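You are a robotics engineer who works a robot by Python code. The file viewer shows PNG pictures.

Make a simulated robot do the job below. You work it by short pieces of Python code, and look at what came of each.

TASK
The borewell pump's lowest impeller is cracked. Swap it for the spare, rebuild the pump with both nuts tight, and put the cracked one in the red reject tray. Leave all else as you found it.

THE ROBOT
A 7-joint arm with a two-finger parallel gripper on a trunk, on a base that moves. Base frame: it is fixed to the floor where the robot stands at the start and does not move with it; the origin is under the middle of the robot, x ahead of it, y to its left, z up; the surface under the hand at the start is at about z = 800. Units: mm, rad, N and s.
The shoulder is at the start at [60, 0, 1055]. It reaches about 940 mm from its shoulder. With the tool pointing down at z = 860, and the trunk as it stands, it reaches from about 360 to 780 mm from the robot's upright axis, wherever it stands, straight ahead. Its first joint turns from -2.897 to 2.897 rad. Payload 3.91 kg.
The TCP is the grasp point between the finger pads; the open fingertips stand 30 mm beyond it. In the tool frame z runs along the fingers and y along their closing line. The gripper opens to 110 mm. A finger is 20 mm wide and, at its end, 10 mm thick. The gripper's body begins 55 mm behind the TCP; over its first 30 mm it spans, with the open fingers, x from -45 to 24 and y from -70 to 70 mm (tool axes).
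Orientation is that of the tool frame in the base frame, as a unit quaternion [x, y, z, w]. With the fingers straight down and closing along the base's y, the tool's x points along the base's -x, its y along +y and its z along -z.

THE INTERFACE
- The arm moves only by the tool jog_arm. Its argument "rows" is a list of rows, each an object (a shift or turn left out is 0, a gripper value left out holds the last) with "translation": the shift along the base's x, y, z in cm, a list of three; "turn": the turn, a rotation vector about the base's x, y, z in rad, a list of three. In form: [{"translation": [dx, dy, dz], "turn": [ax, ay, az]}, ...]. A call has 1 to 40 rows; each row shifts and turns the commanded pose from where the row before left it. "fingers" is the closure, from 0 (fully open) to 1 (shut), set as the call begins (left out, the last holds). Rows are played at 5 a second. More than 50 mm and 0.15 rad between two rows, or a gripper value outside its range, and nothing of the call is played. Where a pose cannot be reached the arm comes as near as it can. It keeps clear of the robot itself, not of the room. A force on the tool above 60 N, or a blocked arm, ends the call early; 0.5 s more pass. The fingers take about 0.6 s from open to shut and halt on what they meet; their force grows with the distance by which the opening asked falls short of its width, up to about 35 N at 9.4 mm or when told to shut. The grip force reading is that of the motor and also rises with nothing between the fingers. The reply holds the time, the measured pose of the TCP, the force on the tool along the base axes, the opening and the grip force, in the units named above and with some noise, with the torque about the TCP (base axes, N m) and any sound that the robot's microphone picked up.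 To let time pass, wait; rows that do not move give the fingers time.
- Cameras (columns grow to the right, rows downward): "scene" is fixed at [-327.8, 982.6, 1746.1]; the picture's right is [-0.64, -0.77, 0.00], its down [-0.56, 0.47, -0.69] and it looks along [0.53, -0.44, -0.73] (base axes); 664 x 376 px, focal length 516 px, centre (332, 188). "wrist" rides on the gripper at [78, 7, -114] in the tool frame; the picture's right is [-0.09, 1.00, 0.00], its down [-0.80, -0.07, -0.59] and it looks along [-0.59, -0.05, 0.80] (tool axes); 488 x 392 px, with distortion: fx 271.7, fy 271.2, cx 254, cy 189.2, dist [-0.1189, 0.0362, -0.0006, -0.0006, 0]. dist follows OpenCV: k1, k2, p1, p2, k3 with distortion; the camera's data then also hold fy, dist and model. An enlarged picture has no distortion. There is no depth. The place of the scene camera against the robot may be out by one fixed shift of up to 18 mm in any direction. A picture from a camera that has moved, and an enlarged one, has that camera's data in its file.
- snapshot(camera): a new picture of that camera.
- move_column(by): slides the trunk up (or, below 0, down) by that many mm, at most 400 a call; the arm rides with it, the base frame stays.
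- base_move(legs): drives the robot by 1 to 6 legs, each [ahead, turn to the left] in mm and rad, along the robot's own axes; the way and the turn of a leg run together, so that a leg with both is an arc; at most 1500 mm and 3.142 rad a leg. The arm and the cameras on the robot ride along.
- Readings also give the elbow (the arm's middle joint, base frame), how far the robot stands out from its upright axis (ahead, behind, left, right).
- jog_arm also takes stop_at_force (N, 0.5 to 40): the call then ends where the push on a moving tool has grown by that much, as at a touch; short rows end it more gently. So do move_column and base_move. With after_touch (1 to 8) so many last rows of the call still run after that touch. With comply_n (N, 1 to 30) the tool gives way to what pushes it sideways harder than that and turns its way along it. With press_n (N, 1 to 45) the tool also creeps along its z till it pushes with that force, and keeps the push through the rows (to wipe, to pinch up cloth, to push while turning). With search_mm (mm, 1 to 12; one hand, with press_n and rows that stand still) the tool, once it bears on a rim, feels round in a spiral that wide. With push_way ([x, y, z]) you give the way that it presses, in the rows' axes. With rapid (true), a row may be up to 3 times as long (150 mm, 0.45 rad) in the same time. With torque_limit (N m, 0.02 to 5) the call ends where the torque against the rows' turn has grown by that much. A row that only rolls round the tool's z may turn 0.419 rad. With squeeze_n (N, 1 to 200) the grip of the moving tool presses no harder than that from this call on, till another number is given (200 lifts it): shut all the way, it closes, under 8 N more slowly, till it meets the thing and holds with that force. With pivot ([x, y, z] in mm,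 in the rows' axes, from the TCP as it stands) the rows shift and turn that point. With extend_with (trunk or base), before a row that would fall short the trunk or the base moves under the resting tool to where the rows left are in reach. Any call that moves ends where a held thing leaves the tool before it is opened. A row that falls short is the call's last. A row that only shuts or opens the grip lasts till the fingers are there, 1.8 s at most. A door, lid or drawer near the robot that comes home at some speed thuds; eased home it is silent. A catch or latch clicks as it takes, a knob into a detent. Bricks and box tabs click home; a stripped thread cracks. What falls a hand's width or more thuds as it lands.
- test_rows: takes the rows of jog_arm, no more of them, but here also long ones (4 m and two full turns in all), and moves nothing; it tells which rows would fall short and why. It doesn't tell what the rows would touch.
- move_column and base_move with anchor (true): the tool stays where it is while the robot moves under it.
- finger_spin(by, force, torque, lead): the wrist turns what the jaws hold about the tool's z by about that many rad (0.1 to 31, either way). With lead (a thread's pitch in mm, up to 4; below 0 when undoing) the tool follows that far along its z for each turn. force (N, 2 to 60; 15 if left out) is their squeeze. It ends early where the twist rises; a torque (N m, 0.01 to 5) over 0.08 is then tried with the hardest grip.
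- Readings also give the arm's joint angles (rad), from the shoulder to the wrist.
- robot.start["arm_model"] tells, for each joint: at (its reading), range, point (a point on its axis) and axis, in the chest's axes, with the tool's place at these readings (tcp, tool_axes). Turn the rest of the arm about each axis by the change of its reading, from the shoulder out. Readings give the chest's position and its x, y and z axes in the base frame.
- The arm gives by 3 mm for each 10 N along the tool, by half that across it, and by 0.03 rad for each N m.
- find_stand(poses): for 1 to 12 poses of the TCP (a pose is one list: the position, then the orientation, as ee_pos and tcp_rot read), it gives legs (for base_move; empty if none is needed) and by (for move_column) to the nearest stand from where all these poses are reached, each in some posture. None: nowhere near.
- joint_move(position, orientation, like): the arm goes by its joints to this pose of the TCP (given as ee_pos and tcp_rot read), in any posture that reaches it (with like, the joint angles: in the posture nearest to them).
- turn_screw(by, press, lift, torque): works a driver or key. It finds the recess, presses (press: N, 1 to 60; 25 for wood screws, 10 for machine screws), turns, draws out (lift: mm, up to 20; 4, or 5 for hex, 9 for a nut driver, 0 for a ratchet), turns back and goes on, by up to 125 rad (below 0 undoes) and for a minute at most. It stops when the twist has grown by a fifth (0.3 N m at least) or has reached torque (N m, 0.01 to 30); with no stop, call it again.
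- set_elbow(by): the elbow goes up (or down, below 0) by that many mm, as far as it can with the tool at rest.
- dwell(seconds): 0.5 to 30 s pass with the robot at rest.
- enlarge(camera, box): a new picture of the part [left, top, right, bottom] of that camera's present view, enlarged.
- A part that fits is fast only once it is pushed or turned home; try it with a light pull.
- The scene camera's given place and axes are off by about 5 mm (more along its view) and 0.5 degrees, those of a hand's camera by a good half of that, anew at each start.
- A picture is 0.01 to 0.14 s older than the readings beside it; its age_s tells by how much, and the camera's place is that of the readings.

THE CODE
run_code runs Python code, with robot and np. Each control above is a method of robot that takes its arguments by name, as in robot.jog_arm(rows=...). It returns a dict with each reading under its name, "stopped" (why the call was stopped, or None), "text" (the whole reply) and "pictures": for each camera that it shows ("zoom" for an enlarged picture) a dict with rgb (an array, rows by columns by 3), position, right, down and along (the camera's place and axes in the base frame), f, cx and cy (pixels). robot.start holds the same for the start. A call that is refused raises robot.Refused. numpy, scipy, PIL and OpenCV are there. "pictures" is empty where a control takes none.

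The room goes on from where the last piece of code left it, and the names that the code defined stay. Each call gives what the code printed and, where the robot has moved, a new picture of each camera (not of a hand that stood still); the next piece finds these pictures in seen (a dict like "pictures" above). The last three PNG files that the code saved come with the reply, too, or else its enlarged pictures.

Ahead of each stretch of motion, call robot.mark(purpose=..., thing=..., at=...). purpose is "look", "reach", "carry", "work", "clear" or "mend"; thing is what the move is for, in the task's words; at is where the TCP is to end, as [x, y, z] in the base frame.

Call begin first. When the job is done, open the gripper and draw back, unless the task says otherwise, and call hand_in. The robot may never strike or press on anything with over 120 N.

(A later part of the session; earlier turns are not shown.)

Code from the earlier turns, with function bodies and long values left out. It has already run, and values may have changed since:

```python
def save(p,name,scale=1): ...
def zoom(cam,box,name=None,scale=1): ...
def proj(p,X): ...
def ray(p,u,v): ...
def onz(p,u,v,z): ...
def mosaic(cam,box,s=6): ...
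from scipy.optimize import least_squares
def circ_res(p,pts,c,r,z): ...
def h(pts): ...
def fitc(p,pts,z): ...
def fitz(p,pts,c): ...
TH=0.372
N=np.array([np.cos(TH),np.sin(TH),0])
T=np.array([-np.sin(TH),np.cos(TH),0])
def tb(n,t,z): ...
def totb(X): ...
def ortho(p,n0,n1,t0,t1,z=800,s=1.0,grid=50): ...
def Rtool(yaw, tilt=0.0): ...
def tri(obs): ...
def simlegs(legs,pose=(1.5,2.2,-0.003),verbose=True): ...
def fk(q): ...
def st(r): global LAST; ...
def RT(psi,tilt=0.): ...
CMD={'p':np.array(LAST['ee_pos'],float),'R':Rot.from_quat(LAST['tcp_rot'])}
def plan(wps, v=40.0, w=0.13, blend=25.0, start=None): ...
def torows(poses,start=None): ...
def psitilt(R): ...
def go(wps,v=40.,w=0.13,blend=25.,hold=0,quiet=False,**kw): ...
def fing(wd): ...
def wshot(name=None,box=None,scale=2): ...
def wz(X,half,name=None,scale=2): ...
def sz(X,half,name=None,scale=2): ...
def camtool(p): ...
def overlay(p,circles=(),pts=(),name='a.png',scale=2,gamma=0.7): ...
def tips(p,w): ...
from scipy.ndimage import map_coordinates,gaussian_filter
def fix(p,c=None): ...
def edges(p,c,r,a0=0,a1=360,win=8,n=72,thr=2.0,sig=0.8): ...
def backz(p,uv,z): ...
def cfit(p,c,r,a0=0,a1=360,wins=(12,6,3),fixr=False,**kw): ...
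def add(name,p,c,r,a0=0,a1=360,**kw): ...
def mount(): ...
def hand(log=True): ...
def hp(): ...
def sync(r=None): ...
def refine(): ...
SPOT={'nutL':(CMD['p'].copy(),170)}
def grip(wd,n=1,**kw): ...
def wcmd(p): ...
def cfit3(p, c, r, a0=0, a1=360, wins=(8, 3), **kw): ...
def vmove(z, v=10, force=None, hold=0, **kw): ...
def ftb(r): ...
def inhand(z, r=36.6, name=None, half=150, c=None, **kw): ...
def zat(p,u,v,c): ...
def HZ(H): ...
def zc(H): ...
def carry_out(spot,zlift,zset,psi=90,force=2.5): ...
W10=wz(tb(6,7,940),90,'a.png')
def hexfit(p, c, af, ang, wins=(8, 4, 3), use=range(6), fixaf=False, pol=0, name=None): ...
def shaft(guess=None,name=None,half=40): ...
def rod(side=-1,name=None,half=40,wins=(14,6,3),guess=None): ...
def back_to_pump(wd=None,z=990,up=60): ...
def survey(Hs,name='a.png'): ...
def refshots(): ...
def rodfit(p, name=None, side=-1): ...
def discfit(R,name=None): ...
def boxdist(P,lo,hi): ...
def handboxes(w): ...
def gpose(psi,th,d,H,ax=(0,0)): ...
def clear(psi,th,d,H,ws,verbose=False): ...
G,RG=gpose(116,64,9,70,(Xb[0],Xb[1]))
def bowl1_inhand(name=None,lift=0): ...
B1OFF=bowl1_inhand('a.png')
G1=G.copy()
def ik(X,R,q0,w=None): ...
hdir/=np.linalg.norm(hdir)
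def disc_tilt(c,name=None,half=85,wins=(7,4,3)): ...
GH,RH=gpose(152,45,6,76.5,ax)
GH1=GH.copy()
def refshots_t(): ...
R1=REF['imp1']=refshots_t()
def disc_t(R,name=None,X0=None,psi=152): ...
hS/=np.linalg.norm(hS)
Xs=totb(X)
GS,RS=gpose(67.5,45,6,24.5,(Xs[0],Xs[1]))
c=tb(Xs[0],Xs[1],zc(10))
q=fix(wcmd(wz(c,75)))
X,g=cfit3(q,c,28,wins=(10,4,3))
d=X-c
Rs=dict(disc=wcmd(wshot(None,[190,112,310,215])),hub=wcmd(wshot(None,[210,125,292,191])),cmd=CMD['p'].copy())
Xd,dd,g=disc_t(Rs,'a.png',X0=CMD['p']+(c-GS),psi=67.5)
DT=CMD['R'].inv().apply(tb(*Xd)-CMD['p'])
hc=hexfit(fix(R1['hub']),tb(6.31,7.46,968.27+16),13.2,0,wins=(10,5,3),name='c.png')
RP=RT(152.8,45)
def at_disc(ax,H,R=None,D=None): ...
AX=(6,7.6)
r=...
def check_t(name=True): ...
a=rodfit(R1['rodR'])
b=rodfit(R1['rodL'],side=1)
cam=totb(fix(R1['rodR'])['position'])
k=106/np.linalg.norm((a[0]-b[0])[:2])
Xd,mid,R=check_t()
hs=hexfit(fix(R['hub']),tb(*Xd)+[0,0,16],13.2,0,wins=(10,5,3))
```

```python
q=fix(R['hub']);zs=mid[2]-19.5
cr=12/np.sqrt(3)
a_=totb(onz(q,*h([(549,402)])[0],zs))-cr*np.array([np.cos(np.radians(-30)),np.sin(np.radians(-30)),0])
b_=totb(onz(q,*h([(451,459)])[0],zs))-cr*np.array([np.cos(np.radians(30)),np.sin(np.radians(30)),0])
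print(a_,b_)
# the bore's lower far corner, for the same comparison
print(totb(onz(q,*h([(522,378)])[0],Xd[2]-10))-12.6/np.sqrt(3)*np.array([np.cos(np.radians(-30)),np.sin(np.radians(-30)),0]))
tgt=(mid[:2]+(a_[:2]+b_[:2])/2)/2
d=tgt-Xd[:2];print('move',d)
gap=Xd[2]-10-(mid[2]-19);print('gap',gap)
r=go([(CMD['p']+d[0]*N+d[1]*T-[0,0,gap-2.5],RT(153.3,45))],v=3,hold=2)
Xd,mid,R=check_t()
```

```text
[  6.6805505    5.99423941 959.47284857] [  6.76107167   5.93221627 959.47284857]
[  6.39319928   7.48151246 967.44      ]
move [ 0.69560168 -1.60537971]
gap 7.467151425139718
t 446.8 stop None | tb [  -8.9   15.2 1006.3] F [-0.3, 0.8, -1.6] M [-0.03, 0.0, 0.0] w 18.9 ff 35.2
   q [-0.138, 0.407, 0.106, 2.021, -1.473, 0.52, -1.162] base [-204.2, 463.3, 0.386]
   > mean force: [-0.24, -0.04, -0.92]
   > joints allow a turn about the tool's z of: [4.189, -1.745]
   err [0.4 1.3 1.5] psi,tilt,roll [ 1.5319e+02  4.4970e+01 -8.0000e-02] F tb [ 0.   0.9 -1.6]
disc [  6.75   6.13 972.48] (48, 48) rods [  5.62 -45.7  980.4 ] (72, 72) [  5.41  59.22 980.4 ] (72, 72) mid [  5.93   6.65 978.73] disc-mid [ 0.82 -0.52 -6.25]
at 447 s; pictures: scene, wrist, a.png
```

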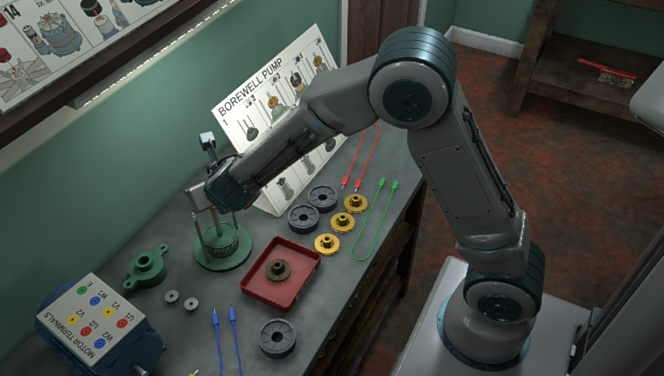

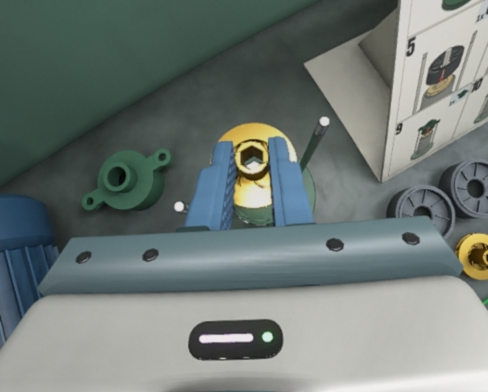

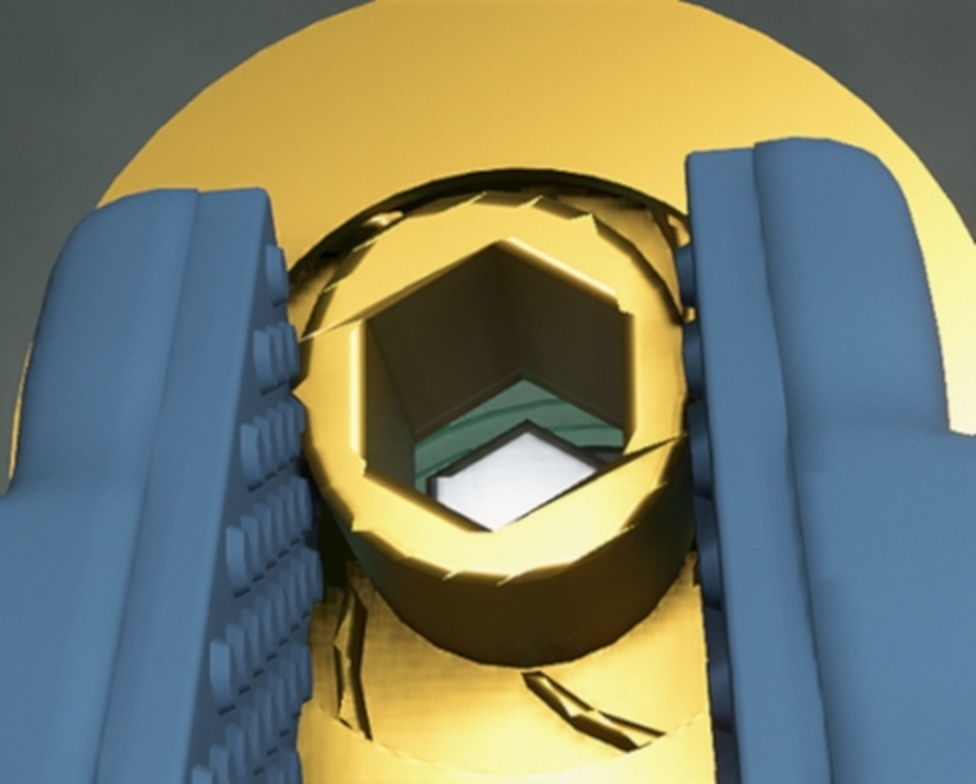

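```python
r=go([(CMD['p']-0.9*N+0.5*T-[0,0,1.0],None)],v=3,hold=2)
Xd,mid,R=check_t()
```

```text
t 447.7 stop None | tb [ -10.9   15.3 1004.4] F [0.3, 0.3, 0.2] M [0.0, 0.03, -0.02] w 18.9 ff 35.4
   q [-0.138, 0.407, 0.105, 2.025, -1.482, 0.518, -1.154] base [-204.2, 463.3, 0.386]
   > mean force: [-0.11, 0.2, -0.97]
   > joints allow a turn about the tool's z of: [4.189, -1.745]
   err [-0.7  1.   0.6] psi,tilt,roll [ 1.5319e+02  4.4970e+01 -8.0000e-02] F tb [0.4 0.2 0.2]
disc [  5.86   6.63 971.46] (48, 48) rods [  5.54 -44.97 980.4 ] (72, 72) [  5.26  60.16 980.4 ] (72, 72) mid [  5.74   7.51 979.08] disc-mid [ 0.12 -0.88 -7.62]
at 448 s; pictures: scene, wrist, a.png
```

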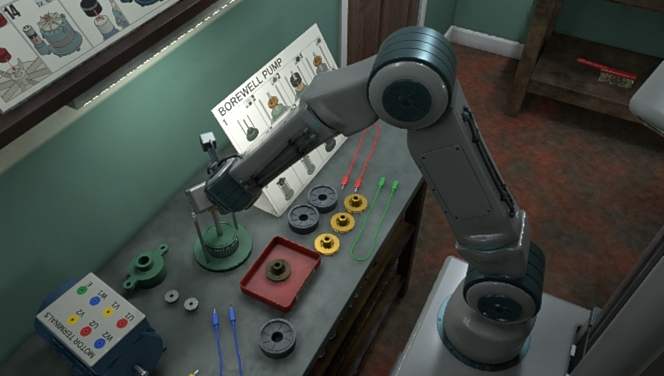

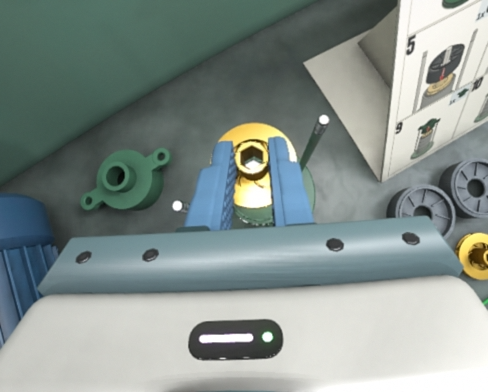

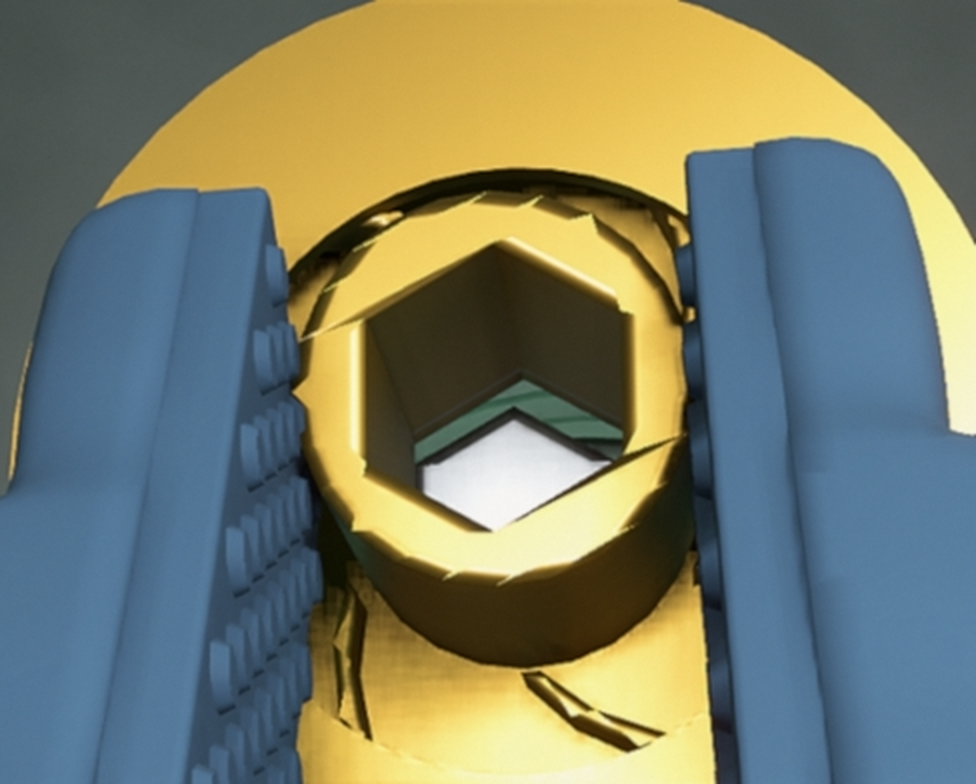

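```python
robot.mark(purpose='work',thing='spare impeller onto the shaft',at=GH1.tolist())
z0=CMD['p'][2]
keep=CMD['p']-0.3*N+0.8*T
r=go([(keep-[0,0,0.5],None),(keep-[0,0,9],None)],v=1.2,blend=0.3,stop_at_force=4,hold=2)
print(z0-CMD['p'][2],ftb(r))
Xd,mid,R=check_t()
```

```text
t 450.3 stop None | tb [ -9.8  15.8 995.1] F [0.3, 0.1, -1.0] M [0.01, 0.0, 0.01] w 18.9 ff 35.3
   q [-0.145, 0.422, 0.098, 2.032, -1.52, 0.517, -1.107] base [-204.2, 463.3, 0.386]
   > mean force: [0.31, -0.15, -1.59]
   > joints allow a turn about the tool's z of: [4.014, -1.92]
   err [0.7 0.7 0.3] psi,tilt,roll [ 1.5319e+02  4.4970e+01 -8.0000e-02] F tb [ 0.3 -0.  -1. ]
9.0 [ 0.2 -0.3 -1.6]
disc [  5.56   7.43 962.46] (48, 48) rods [  5.55 -44.84 980.4 ] (72, 72) [  5.32  60.17 980.4 ] (72, 72) mid [  5.83   7.56 978.96] disc-mid [ -0.27  -0.13 -16.5 ]
at 450 s; pictures: scene, wrist, a.png
```

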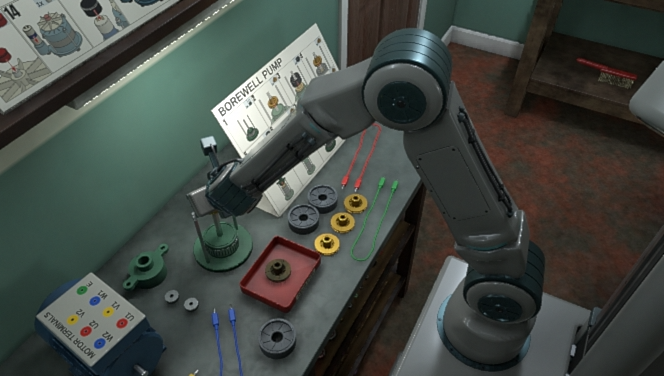

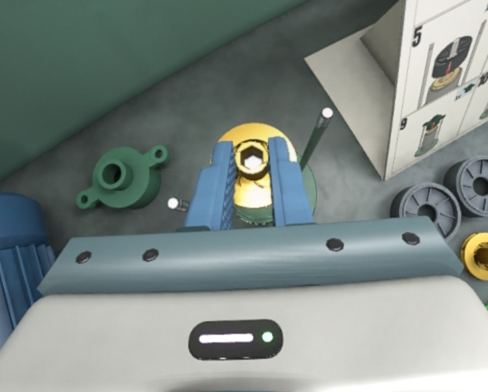

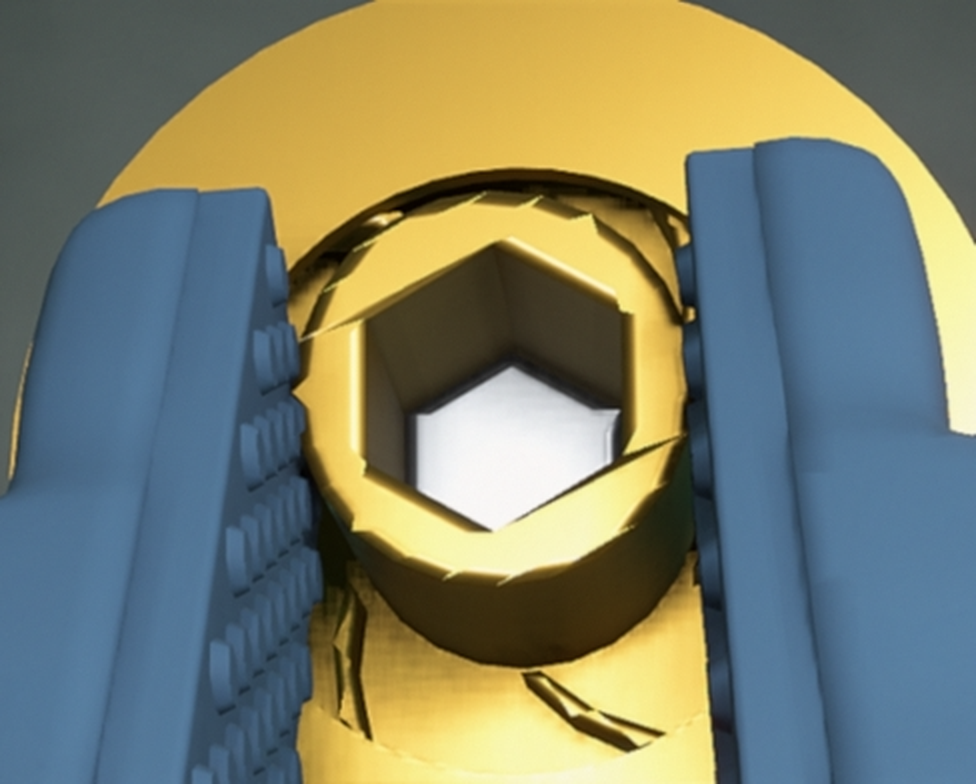

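```python
z0=CMD['p'][2]
r=vmove(z0-92,v=5,force=8)
if not r['stopped']:
    r=vmove(z0-104,v=1.6,force=4)
print('went',z0-CMD['p'][2])
wz(CMD['p']+CMD['R'].apply(DT),85,'a.png');sz(tb(0,0,865),32,'b.png');
```

```text
t 454.7 stop None | tb [-10.7  15.9 903.9] F [1.0, 1.4, -0.6] M [0.03, -0.01, 0.02] w 18.9 ff 35.1
   q [-0.155, 0.616, 0.086, 2.061, -1.913, 0.552, -0.67] base [-204.2, 463.3, 0.386]
   > joints allow a turn about the tool's z of: [4.712, -3.491]
   cmd [-10.51  15.13 902.82] F tb [ 1.4  0.9 -0.6]
t 457.0 stop stopped in row 9: the force on the tool changed by as much as was asked; the commanded pose now lies on the row's line, as far along as the tool got | tb [ -9.3  16.  894.6] F [-0.2, -0.2, 0.2] M [0.04, -0.08, 0.02] w 18.9 ff 35.4
   q [-0.154, 0.637, 0.087, 2.058, -1.936, 0.56, -0.642] base [-204.2, 463.3, 0.386]
   > joints allow a turn about the tool's z of: [4.712, -3.491]
   > stopped in row 9: the force on the tool changed by as much as was asked; the commanded pose now lies on the row's line, as far along as the tool got
   cmd [-10.51  15.13 895.04] F tb [-0.3 -0.1  0.2]
went 99.78512380920392
at 457 s; pictures: scene, wrist, a.png, b.png
```

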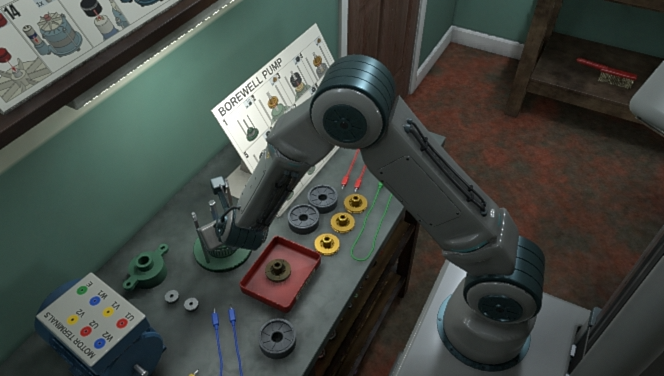

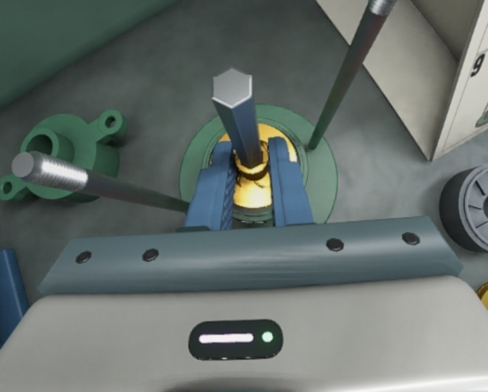

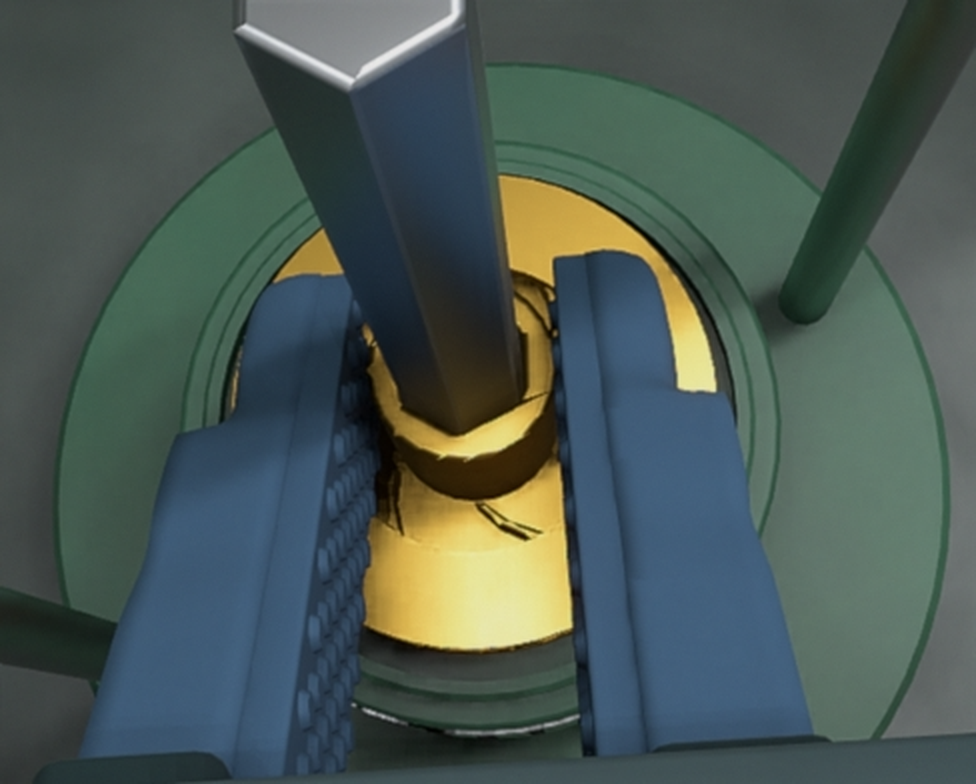

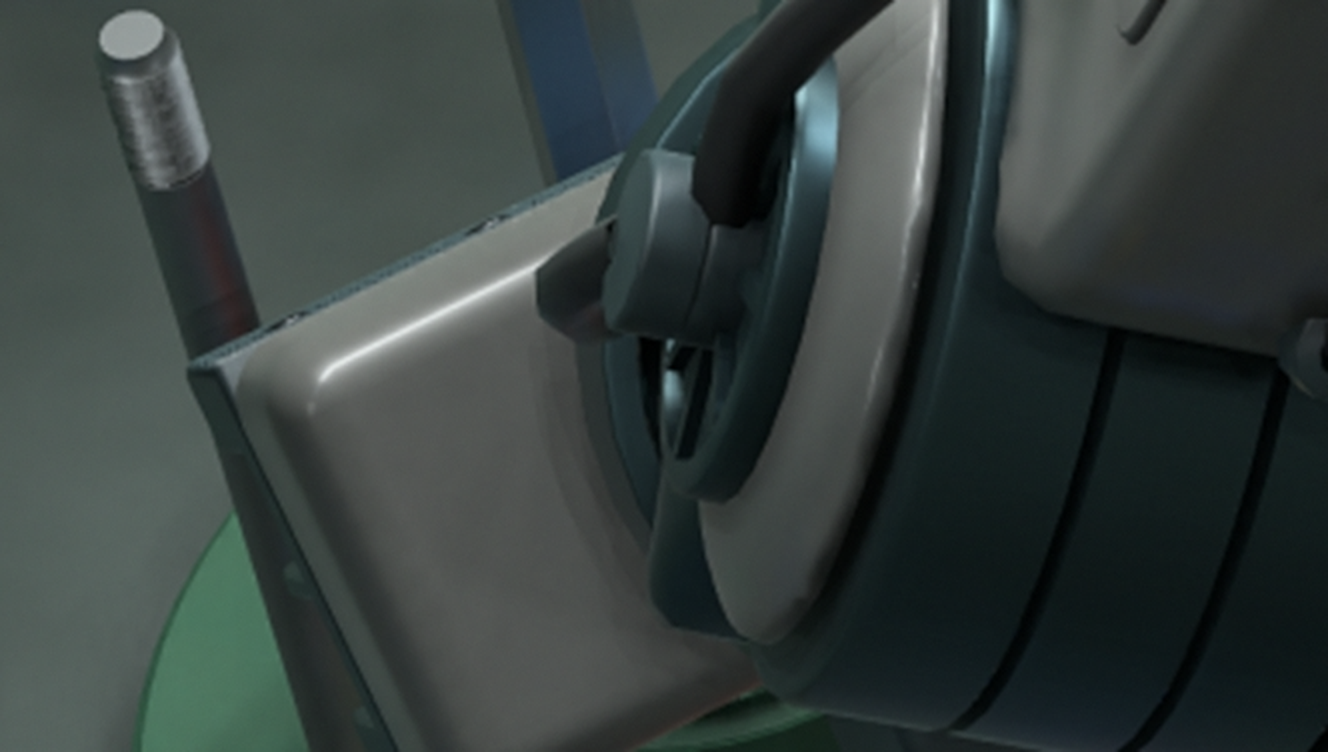

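```python
robot.mark(purpose='clear',thing='spare impeller',at=(CMD['p']+[0,0,45]-75*hdir).tolist())
grip(32)
r=go([(CMD['p']+[0,0,45]-75*hdir,None)],v=25)
Gb,Rb=SPOT['bowl1']
robot.mark(purpose='reach',thing='lowest bowl',at=Gb.tolist())
r=go([(Gb+[0,0,95],RG),(Gb+[0,0,36],RG)],v=34,w=0.1,blend=25,hold=2,fingers=fing(88))
c=Gb+B1OFF;q=fix(wcmd(wz(c,120)));X,g=cfit3(q,c,36.5,wins=(7,4,3));print(totb(X).round(2),totb(c).round(2),g)
overlay(q,[(X,36.5)],name='a.png')
sz(tb(0,0,865),32,'b.png');
```

```text
t 457.6 stop None | tb [ -9.6  16.  894.2] F [1.3, -0.4, -0.4] M [0.0, -0.01, 0.03] w 31.7 ff 0.2
   q [-0.154, 0.639, 0.089, 2.058, -1.937, 0.562, -0.641] base [-204.2, 463.3, 0.386]
   > mean force: [-0.03, 0.14, 0.25]
   > joints allow a turn about the tool's z of: [4.712, -3.491]
t 459.2 stop None | tb [-76.4  52.3 937.7] F [0.1, -0.1, -0.3] M [-0.02, 0.0, 0.0] w 31.7 ff 0.1
   q [-0.243, 0.456, 0.133, 2.231, -1.789, 0.623, -0.677] base [-204.2, 463.3, 0.386]
   > joints allow a turn about the tool's z of: [3.665, -2.269]
   err [ 0.3  1.9 -2.3] psi,tilt,roll [ 1.533e+02  4.523e+01 -1.100e-01] F tb [ 0.1 -0.1 -0.3]
t 461.8 stop None | tb [-232.8  157.6  863.5] F [-0.4, -0.2, 0.9] M [0.0, 0.0, 0.03] w 88.3 ff 0.1
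   q [-0.735, 0.853, 0.223, 2.054, -1.1, 1.381, -0.159] base [-204.2, 463.3, 0.386]
   > mean force: [-0.09, -0.12, 0.14]
   > joints allow a turn about the tool's z of: [4.887, -2.967]
   err [ 0.8 -0.2 -0.3] psi,tilt,roll [116.15  64.26  -0.26] F tb [-0.4 -0.   0.9]
[-225.83  141.36  828.27] [-224.96  140.62  828.03] (60, 63)
at 462 s; pictures: scene, wrist, a.png, b.png
```

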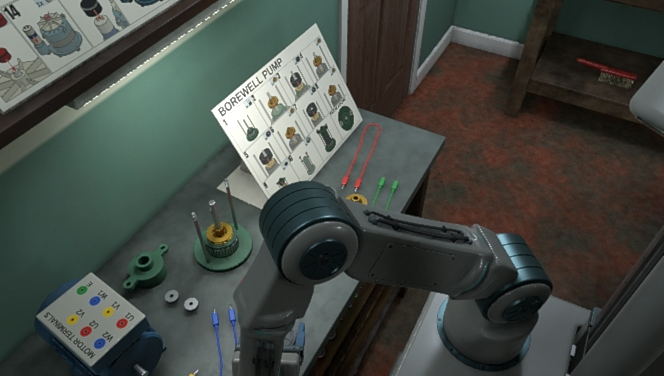

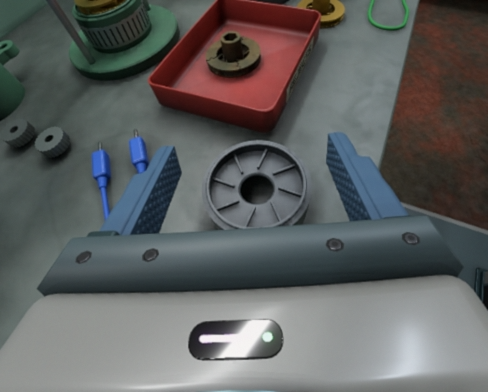

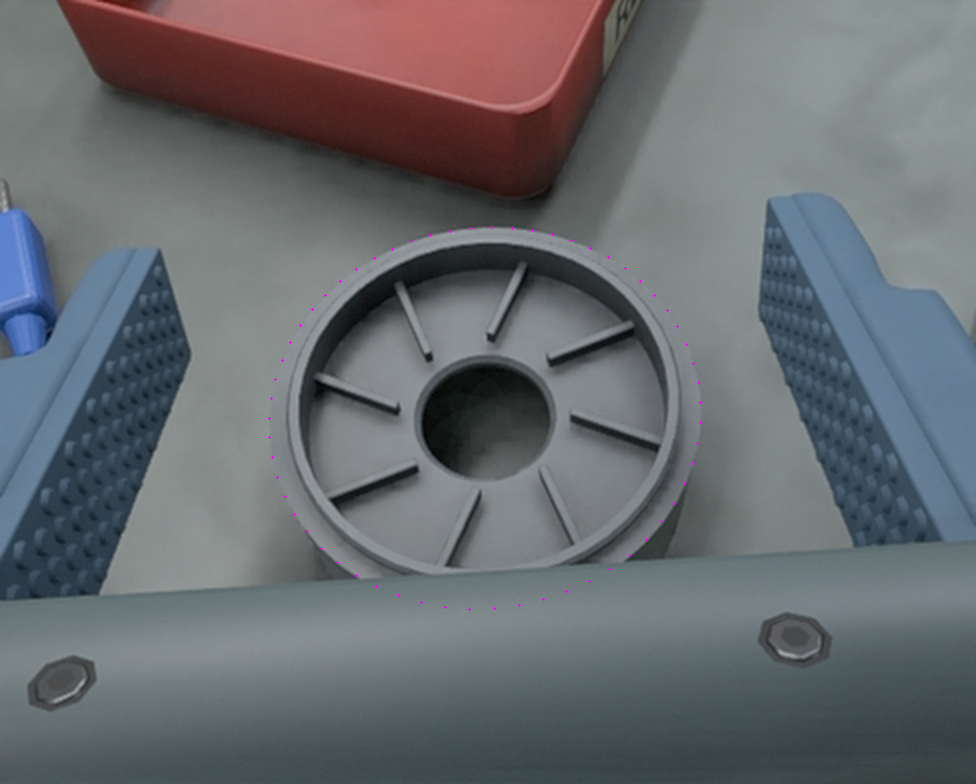

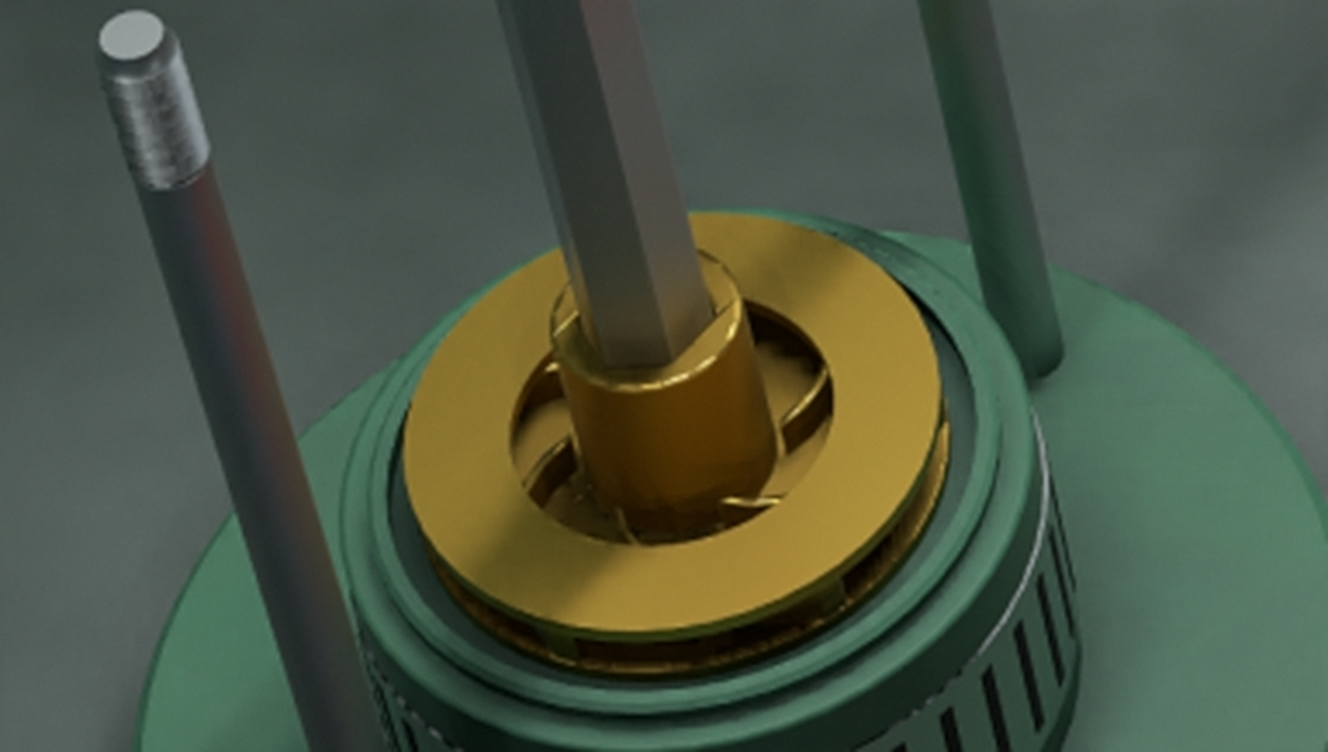

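```python
r=go([(X-B1OFF+[0,0,0.5],RG)],v=8)
robot.mark(purpose='carry',thing='lowest bowl',at=G1.tolist())
r=grip(0,3);print(ftb(r))
B1OFF=bowl1_inhand()
def b1at(ax,H): return tb(ax[0],ax[1],zc(H))-B1OFF
AX=(5.5,7.8)
r=go([(CMD['p']+[0,0,170],RG),(b1at(AX,218),RG),(b1at(AX,180),RG)],v=30,blend=14,hold=2)
d=bowl1_inhand()
wz(CMD['p']+B1OFF,130,'a.png')
a=rodfit(wcmd(wz(tb(5,-45,zc(179)),40)),'b.png');print(a,totb(CMD['p']+d))
```

```text
t 463.5 stop None | tb [-233.4  160.2  827.4] F [0.7, 0.1, 1.2] M [-0.01, -0.01, 0.01] w 88.3 ff 0.0
   q [-0.75, 0.946, 0.208, 2.016, -1.119, 1.354, -0.11] base [-204.2, 463.3, 0.386]
   > joints allow a turn about the tool's z of: [4.887, -2.967]
   err [ 1.1  1.7 -1.1] psi,tilt,roll [116.19  64.13  -0.21] F tb [ 0.7 -0.2  1.2]
t 464.4 stop None | tb [-233.4  160.4  827.3] F [0.4, -0.6, 0.7] M [0.0, 0.01, -0.01] w 72.0 ff 34.9
   q [-0.75, 0.946, 0.208, 2.016, -1.119, 1.354, -0.11] base [-204.2, 463.3, 0.386]
   > mean force: [0.2, 0.04, 0.21]
   > joints allow a turn about the tool's z of: [4.887, -2.967]
[ 0.2 -0.   0.2]
   bowl from TCP [  9.22 -18.09   0.7 ] (70, 72)
t 466.3 stop stopped in row 8: the held thing left the tool; the commanded pose is now the measured one | tb [-233.8  158.4  974.4] F [0.1, 0.0, -0.3] M [0.01, 0.03, 0.02] w 0.0 ff 26.5
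   q [-0.712, 0.578, 0.257, 2.096, -1.014, 1.475, -0.365] base [-204.2, 463.3, 0.386]
   > joints allow a turn about the tool's z of: [3.491, -2.793]
   > stopped in row 8: the held thing left the tool; the commanded pose is now the measured one
   err [0.6 0.6 0.4] psi,tilt,roll [116.22  63.65  -0.14] F tb [ 0.1 -0.  -0.3]
   bowl from TCP [  9.17 -18.67   1.6 ] (15, 21)
Traceback (most recent call last):
  File "code74", line 11, in <module>
    a=rodfit(wcmd(wz(tb(5,-45,zc(179)),40)),'b.png');print(a,totb(CMD['p']+d))
  File "code45", line 11, in rodfit
    c,r2,uv,gg=cfit(q,best[1],2.9,wins=(3,2))
               ~~~~^^^^^^^^^^^^^^^^^^^^^^^^^^
  File "code19", line 31, in cfit
    uv=edges(p,c,r,a0,a1,w,**kw);P=backz(p,uv,c[2])[:,:2]
                                   ~~~~~^^^^^^^^^^^
  File "code19", line 26, in backz
    d=p['along']+((uv[:,0]-p['cx'])/p['f'])[:,None]*p['right']+((uv[:,1]-p['cy'])/p.get('fy',p['f']))[:,None]*p['down']
                   ~~^^^^^
IndexError: too many indices for array: array is 1-dimensional, but 2 were indexed
at 466 s; pictures: scene, wrist, a.png
```

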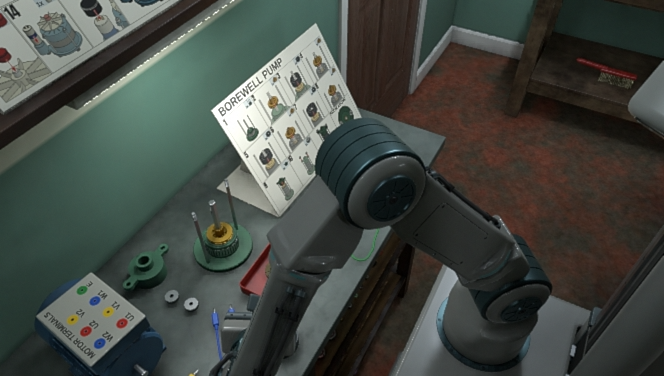

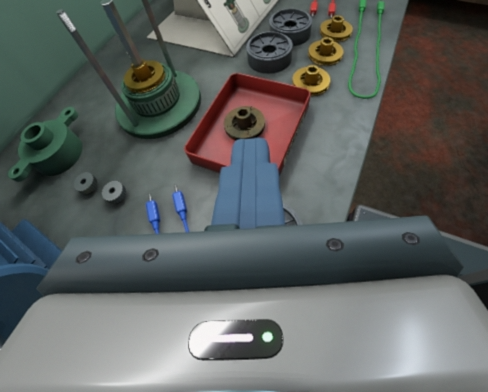

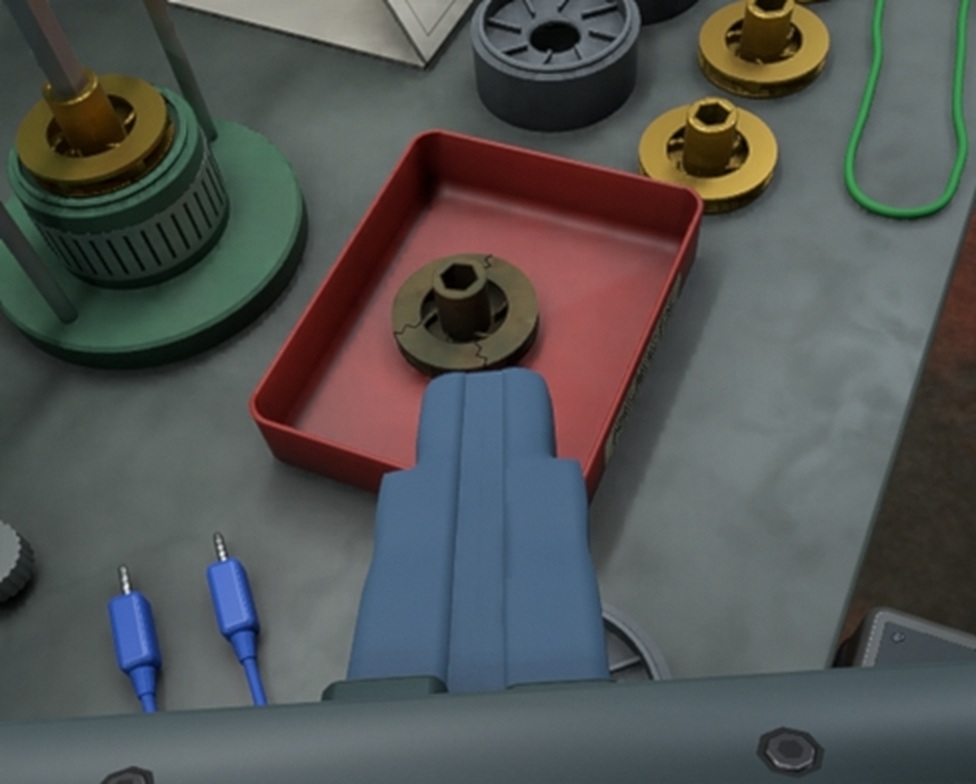

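```python
print(LAST['text'])
c=X.copy();p=wcmd(wshot(None,[255,190,325,246]));q=fix(p)
overlay(q,[(c,36.5),(c+[0,0,3],33.5)],name='a.png')
sz(tb(-230,135,815),70,'b.png');
```

```text
t: 466.3
ee_pos: [95.9, 778.2, 974.4]
tcp_rot: [0.792, -0.307, 0.491, 0.192]
ft_force: [0.1, 0.0, -0.3]
ft_torque: [0.01, 0.03, 0.02]
gripper_width: 0.0
finger_force: 26.5
joint angles: [-0.712, 0.578, 0.257, 2.096, -1.014, 1.475, -0.365]
elbow: [-50.2, 701.8, 1352.4]
joints allow a turn about the tool's z of: [3.491, -2.793]
trunk travel left (down, up): [-501.0, 109.0]
robot x, y, heading: [-204.2, 463.3, 0.386]
stands out: [431.0, 254.0, 406.0, 258.0]
chest position: [-204.9, 463.3, 1055.5]
chest axes: [[0.9263, 0.3768, 0.0004], [-0.3768, 0.9263, 0.0004], [-0.0002, -0.0005, 1.0]]
stopped in row 8: the held thing left the tool; the commanded pose is now the measured one
at 466 s; pictures: a.png, b.png
```

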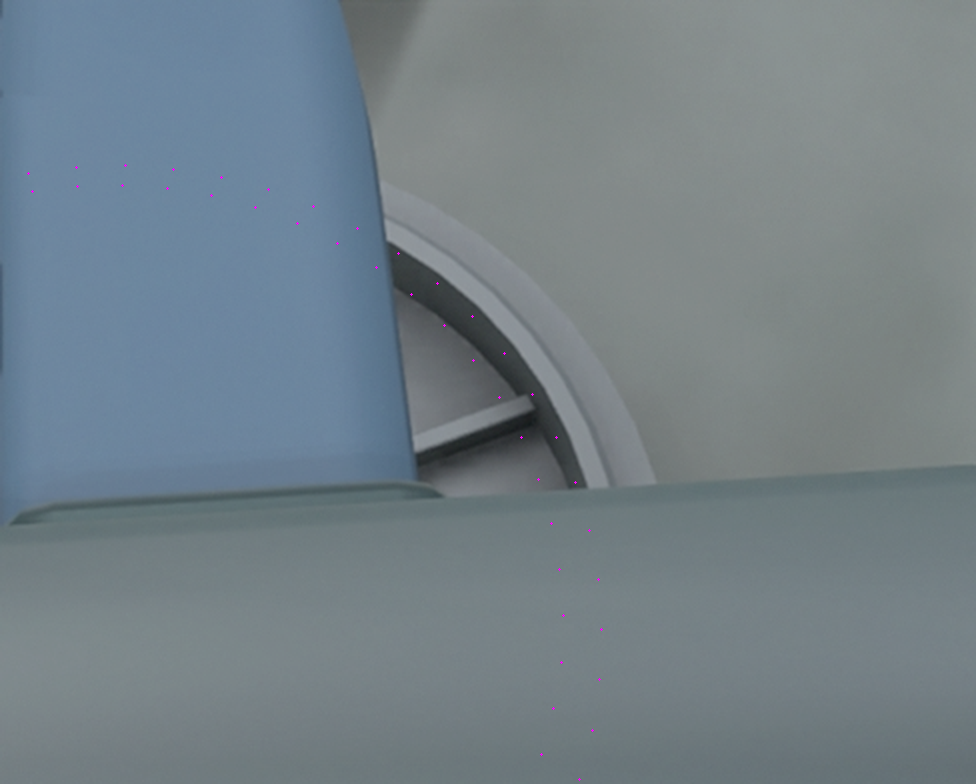

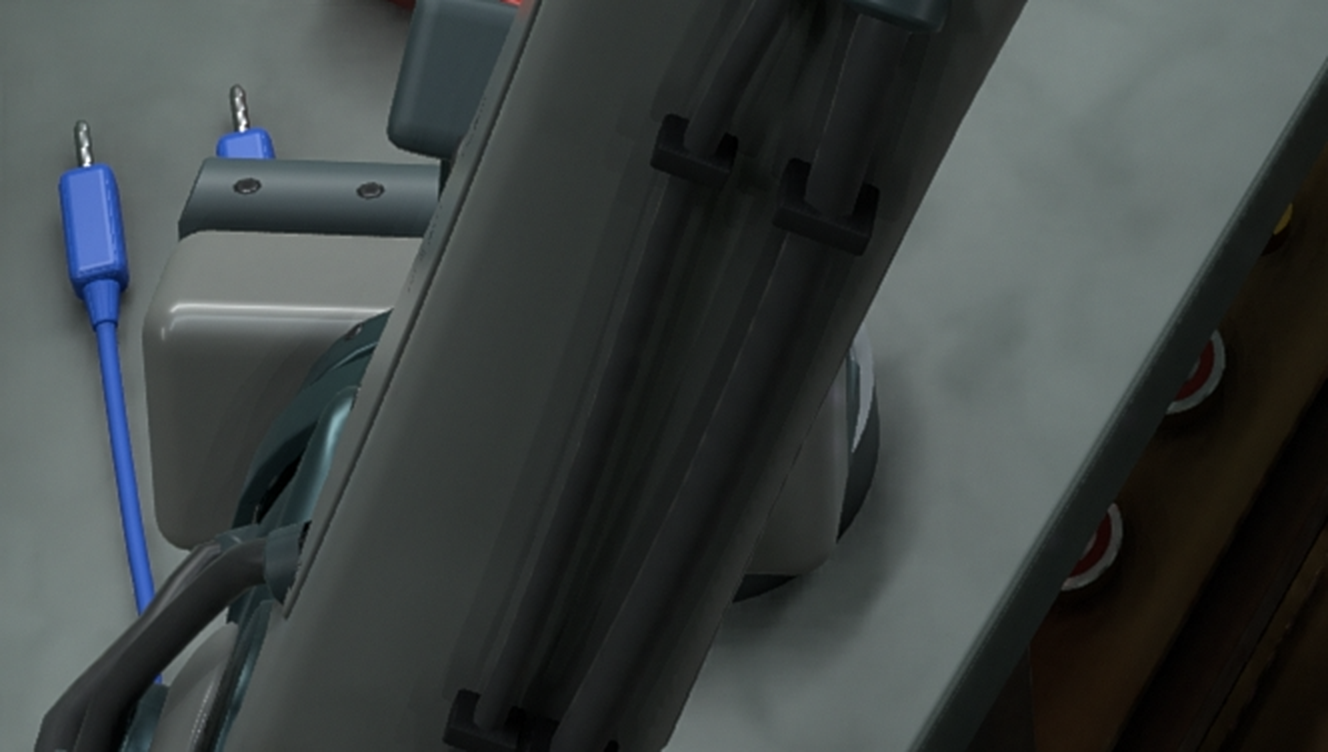

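```python
pts=h([(385,181),(470,232),(560,308),(620,395),(655,482)])
P=np.array([onz(q,u,v,c[2])[:2] for u,v in pts]);s=least_squares(lambda x:np.hypot(*(P-x).T)-36.5,c[:2]);cb=np.r_[s.x,c[2]];print(totb(cb),s.fun)
B1OFF=tb(8.71,-17.16,0.27)-tb(0,0,0)
robot.mark(purpose='mend',thing='lowest bowl',at=(cb-B1OFF).tolist())
r=go([(cb-B1OFF+[0,0,36],RG)],v=24,hold=2,fingers=fing(90))
q=fix(wcmd(wz(cb,120)));X,g=cfit3(q,cb,36.5,wins=(7,4,3));print(totb(X).round(2),g)
overlay(q,[(X,36.5)],name='a.png')
```

```text
[-230.02346585  137.33611592  828.27171693] [ 0.09321511 -0.1855012   0.08315672  0.04792058 -0.03676797]
t 468.1 stop None | tb [-238.1  156.2  862.7] F [-0.5, -0.5, -0.6] M [0.01, -0.01, 0.01] w 90.2 ff 0.1
   q [-0.752, 0.846, 0.211, 2.07, -1.087, 1.363, -0.15] base [-204.2, 463.3, 0.386]
   > mean force: [-0.24, 0.15, -0.14]
   > joints allow a turn about the tool's z of: [4.887, -2.967]
   err [ 0.6  1.7 -1.3] psi,tilt,roll [115.99  64.    -0.15] F tb [-0.6 -0.3 -0.6]
[-229.4   136.14  823.14] (28, 47)
at 468 s; pictures: scene, wrist, a.png
```

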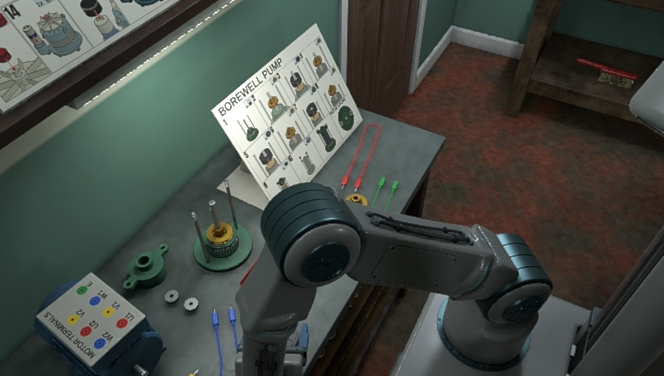

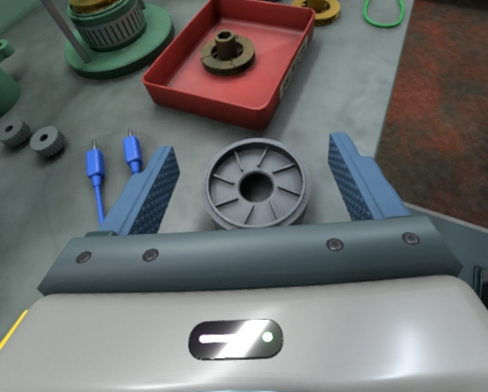

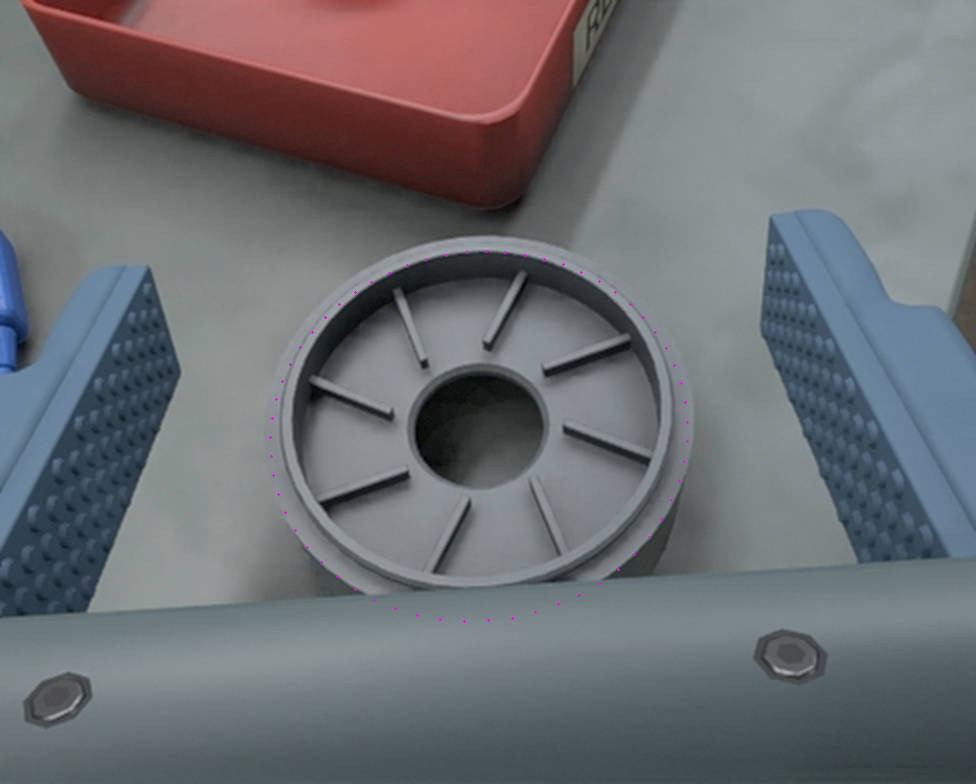

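```python
qq=fix(wcmd(W10)) # note: pose of the present command, fine for relative geometry
q10=fix(W10);c10,_=cfit3(q10,onz(q10,*h([(472,362)])[0],zc(130)),36.5,wins=(5,3))
def ring(q,c,r0,dz0,a0=0,a1=360):
    c1,r1,uv,g=cfit(q,c+[0,0,dz0],r0,a0,a1,wins=(4,2))
    s=least_squares(lambda x:np.hypot(*(backz(q,uv,c[2]+x[1])[:,:2]-c[:2]).T)-x[0],[r0,dz0]);return s.x.round(2),g,s.fun.std().round(2)
print(ring(q10,c10,30.3,3),ring(q10,c10,33,3),ring(q10,c10,12.3,-6))
def tfit(q,c,circles,span=4.,zspan=3.,step=0.4,name=None,arc=(0,360)):
    # best place for a set of coaxial level circles (radius, height), by edge strength, then refined on the edges
    g=gaussian_filter(q['rgb'].astype(float).mean(2),1.0);gy,gx=np.gradient(g);H,W=g.shape
    a=np.radians(np.linspace(*arc,64,endpoint=False))+TH;E=np.c_[np.cos(a),np.sin(a),0*a];Tn=np.c_[-E[:,1],E[:,0],0*a]
    P0=np.vstack([r*E+[0,0,dz] for r,dz in circles]);TT=np.vstack([Tn]*len(circles))
    t=proj(q,c+P0+.1*TT)-proj(q,c+P0);t/=np.linalg.norm(t,axis=1)[:,None]
    view=(c-q['position'])/abs(c[2]-q['position'][2])
    def score(D):
        uv=proj(q,c+D[:,None]+P0[None]);sh=uv.shape[:2];co=uv.reshape(-1,2).T[::-1]
        v=map_coordinates(gx,co,order=1).reshape(sh)*t[:,1]-map_coordinates(gy,co,order=1).reshape(sh)*t[:,0]
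        return np.minimum(np.abs(v),5).mean(1)
    rg=np.arange(-span,span+.01,step);D=np.array([[x,y,0]+k*view for x in rg for y in rg for k in np.arange(-zspan,zspan+.01,1.5)])
    b=D[score(D).argmax()];X=c+b
    for win in(2.5,2):
        ob=[(edges(q,X+[0,0,dz],r,*arc,win=win+1).reshape(-1,2),r,dz) for r,dz in circles]
        s=least_squares(lambda x:np.concatenate([np.hypot(*(backz(q,uv,x[2]+dz)[:,:2]-x[:2]).T)-r for uv,r,dz in ob]),X,loss='cauchy',f_scale=.12);X=s.x
    if name: overlay(q,[(X+[0,0,dz],r) for r,dz in circles],[X],name)
    return X,(int((abs(s.fun)<.25).sum()),len(s.fun))
overlay(q10,[(c10,36.5),(c10+[0,0,3],30.3),(c10+[0,0,-6],12.3)],name='b.png')
```

```text
(array([29.97,  3.39]), (39, 40), np.float64(0.23)) (array([32.83,  3.52]), (34, 35), np.float64(0.14)) (array([11.99, -6.05]), (14, 16), np.float64(0.42))
at 468 s; pictures: b.png
```

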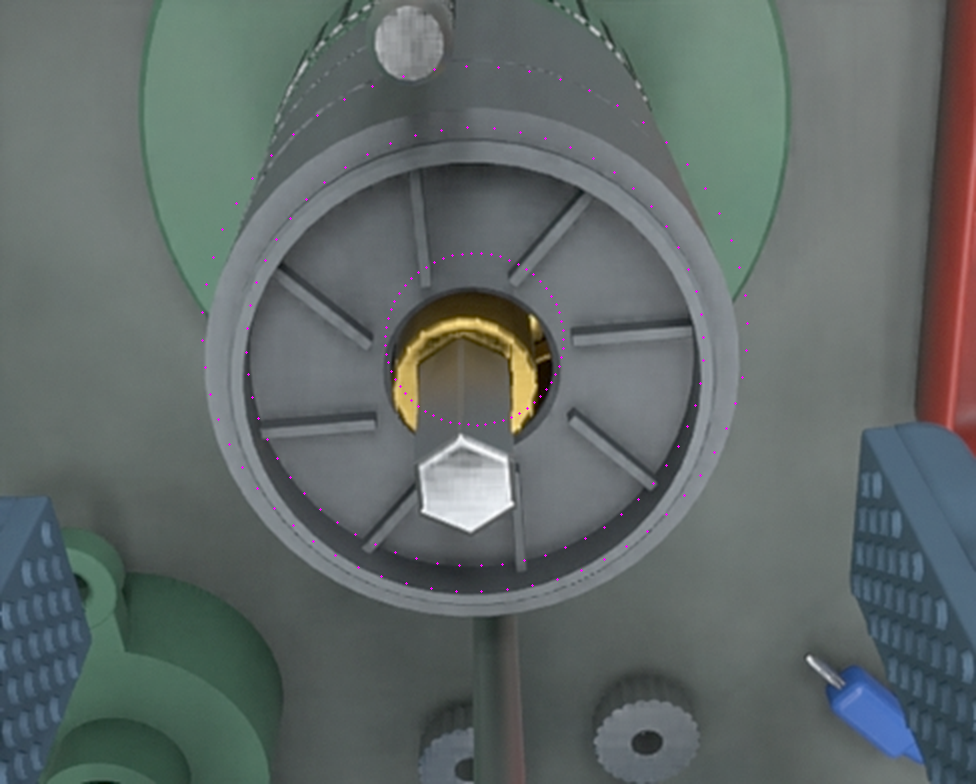

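```python
c10,g=tfit(q10,tb(6,7,zc(130)),[(36.5,0)],span=3,name=None);print(totb(c10),g)
print(ring(q10,c10,30.5,3),ring(q10,c10,33,3),ring(q10,c10,12.3,-5))
overlay(q10,[(c10,36.5),(c10+[0,0,3],30.5),(c10+[0,0,-5],12.3)],name='b.png')
BOWL=[(36.5,0),(30.5,3)]
X,g=tfit(q,cb,BOWL,name='a.png');print(totb(X),g)
```

```text
[  6.8824613    7.25950386 931.37131096] (70, 71)
(array([30.93,  2.95]), (72, 72), np.float64(0.03)) (array([32.94,  1.73]), (61, 63), np.float64(0.11)) (array([12.43, -5.58]), (57, 57), np.float64(0.07))
[-230.76878744  138.16541076  831.18285044] (93, 132)
at 468 s; pictures: b.png, a.png
```

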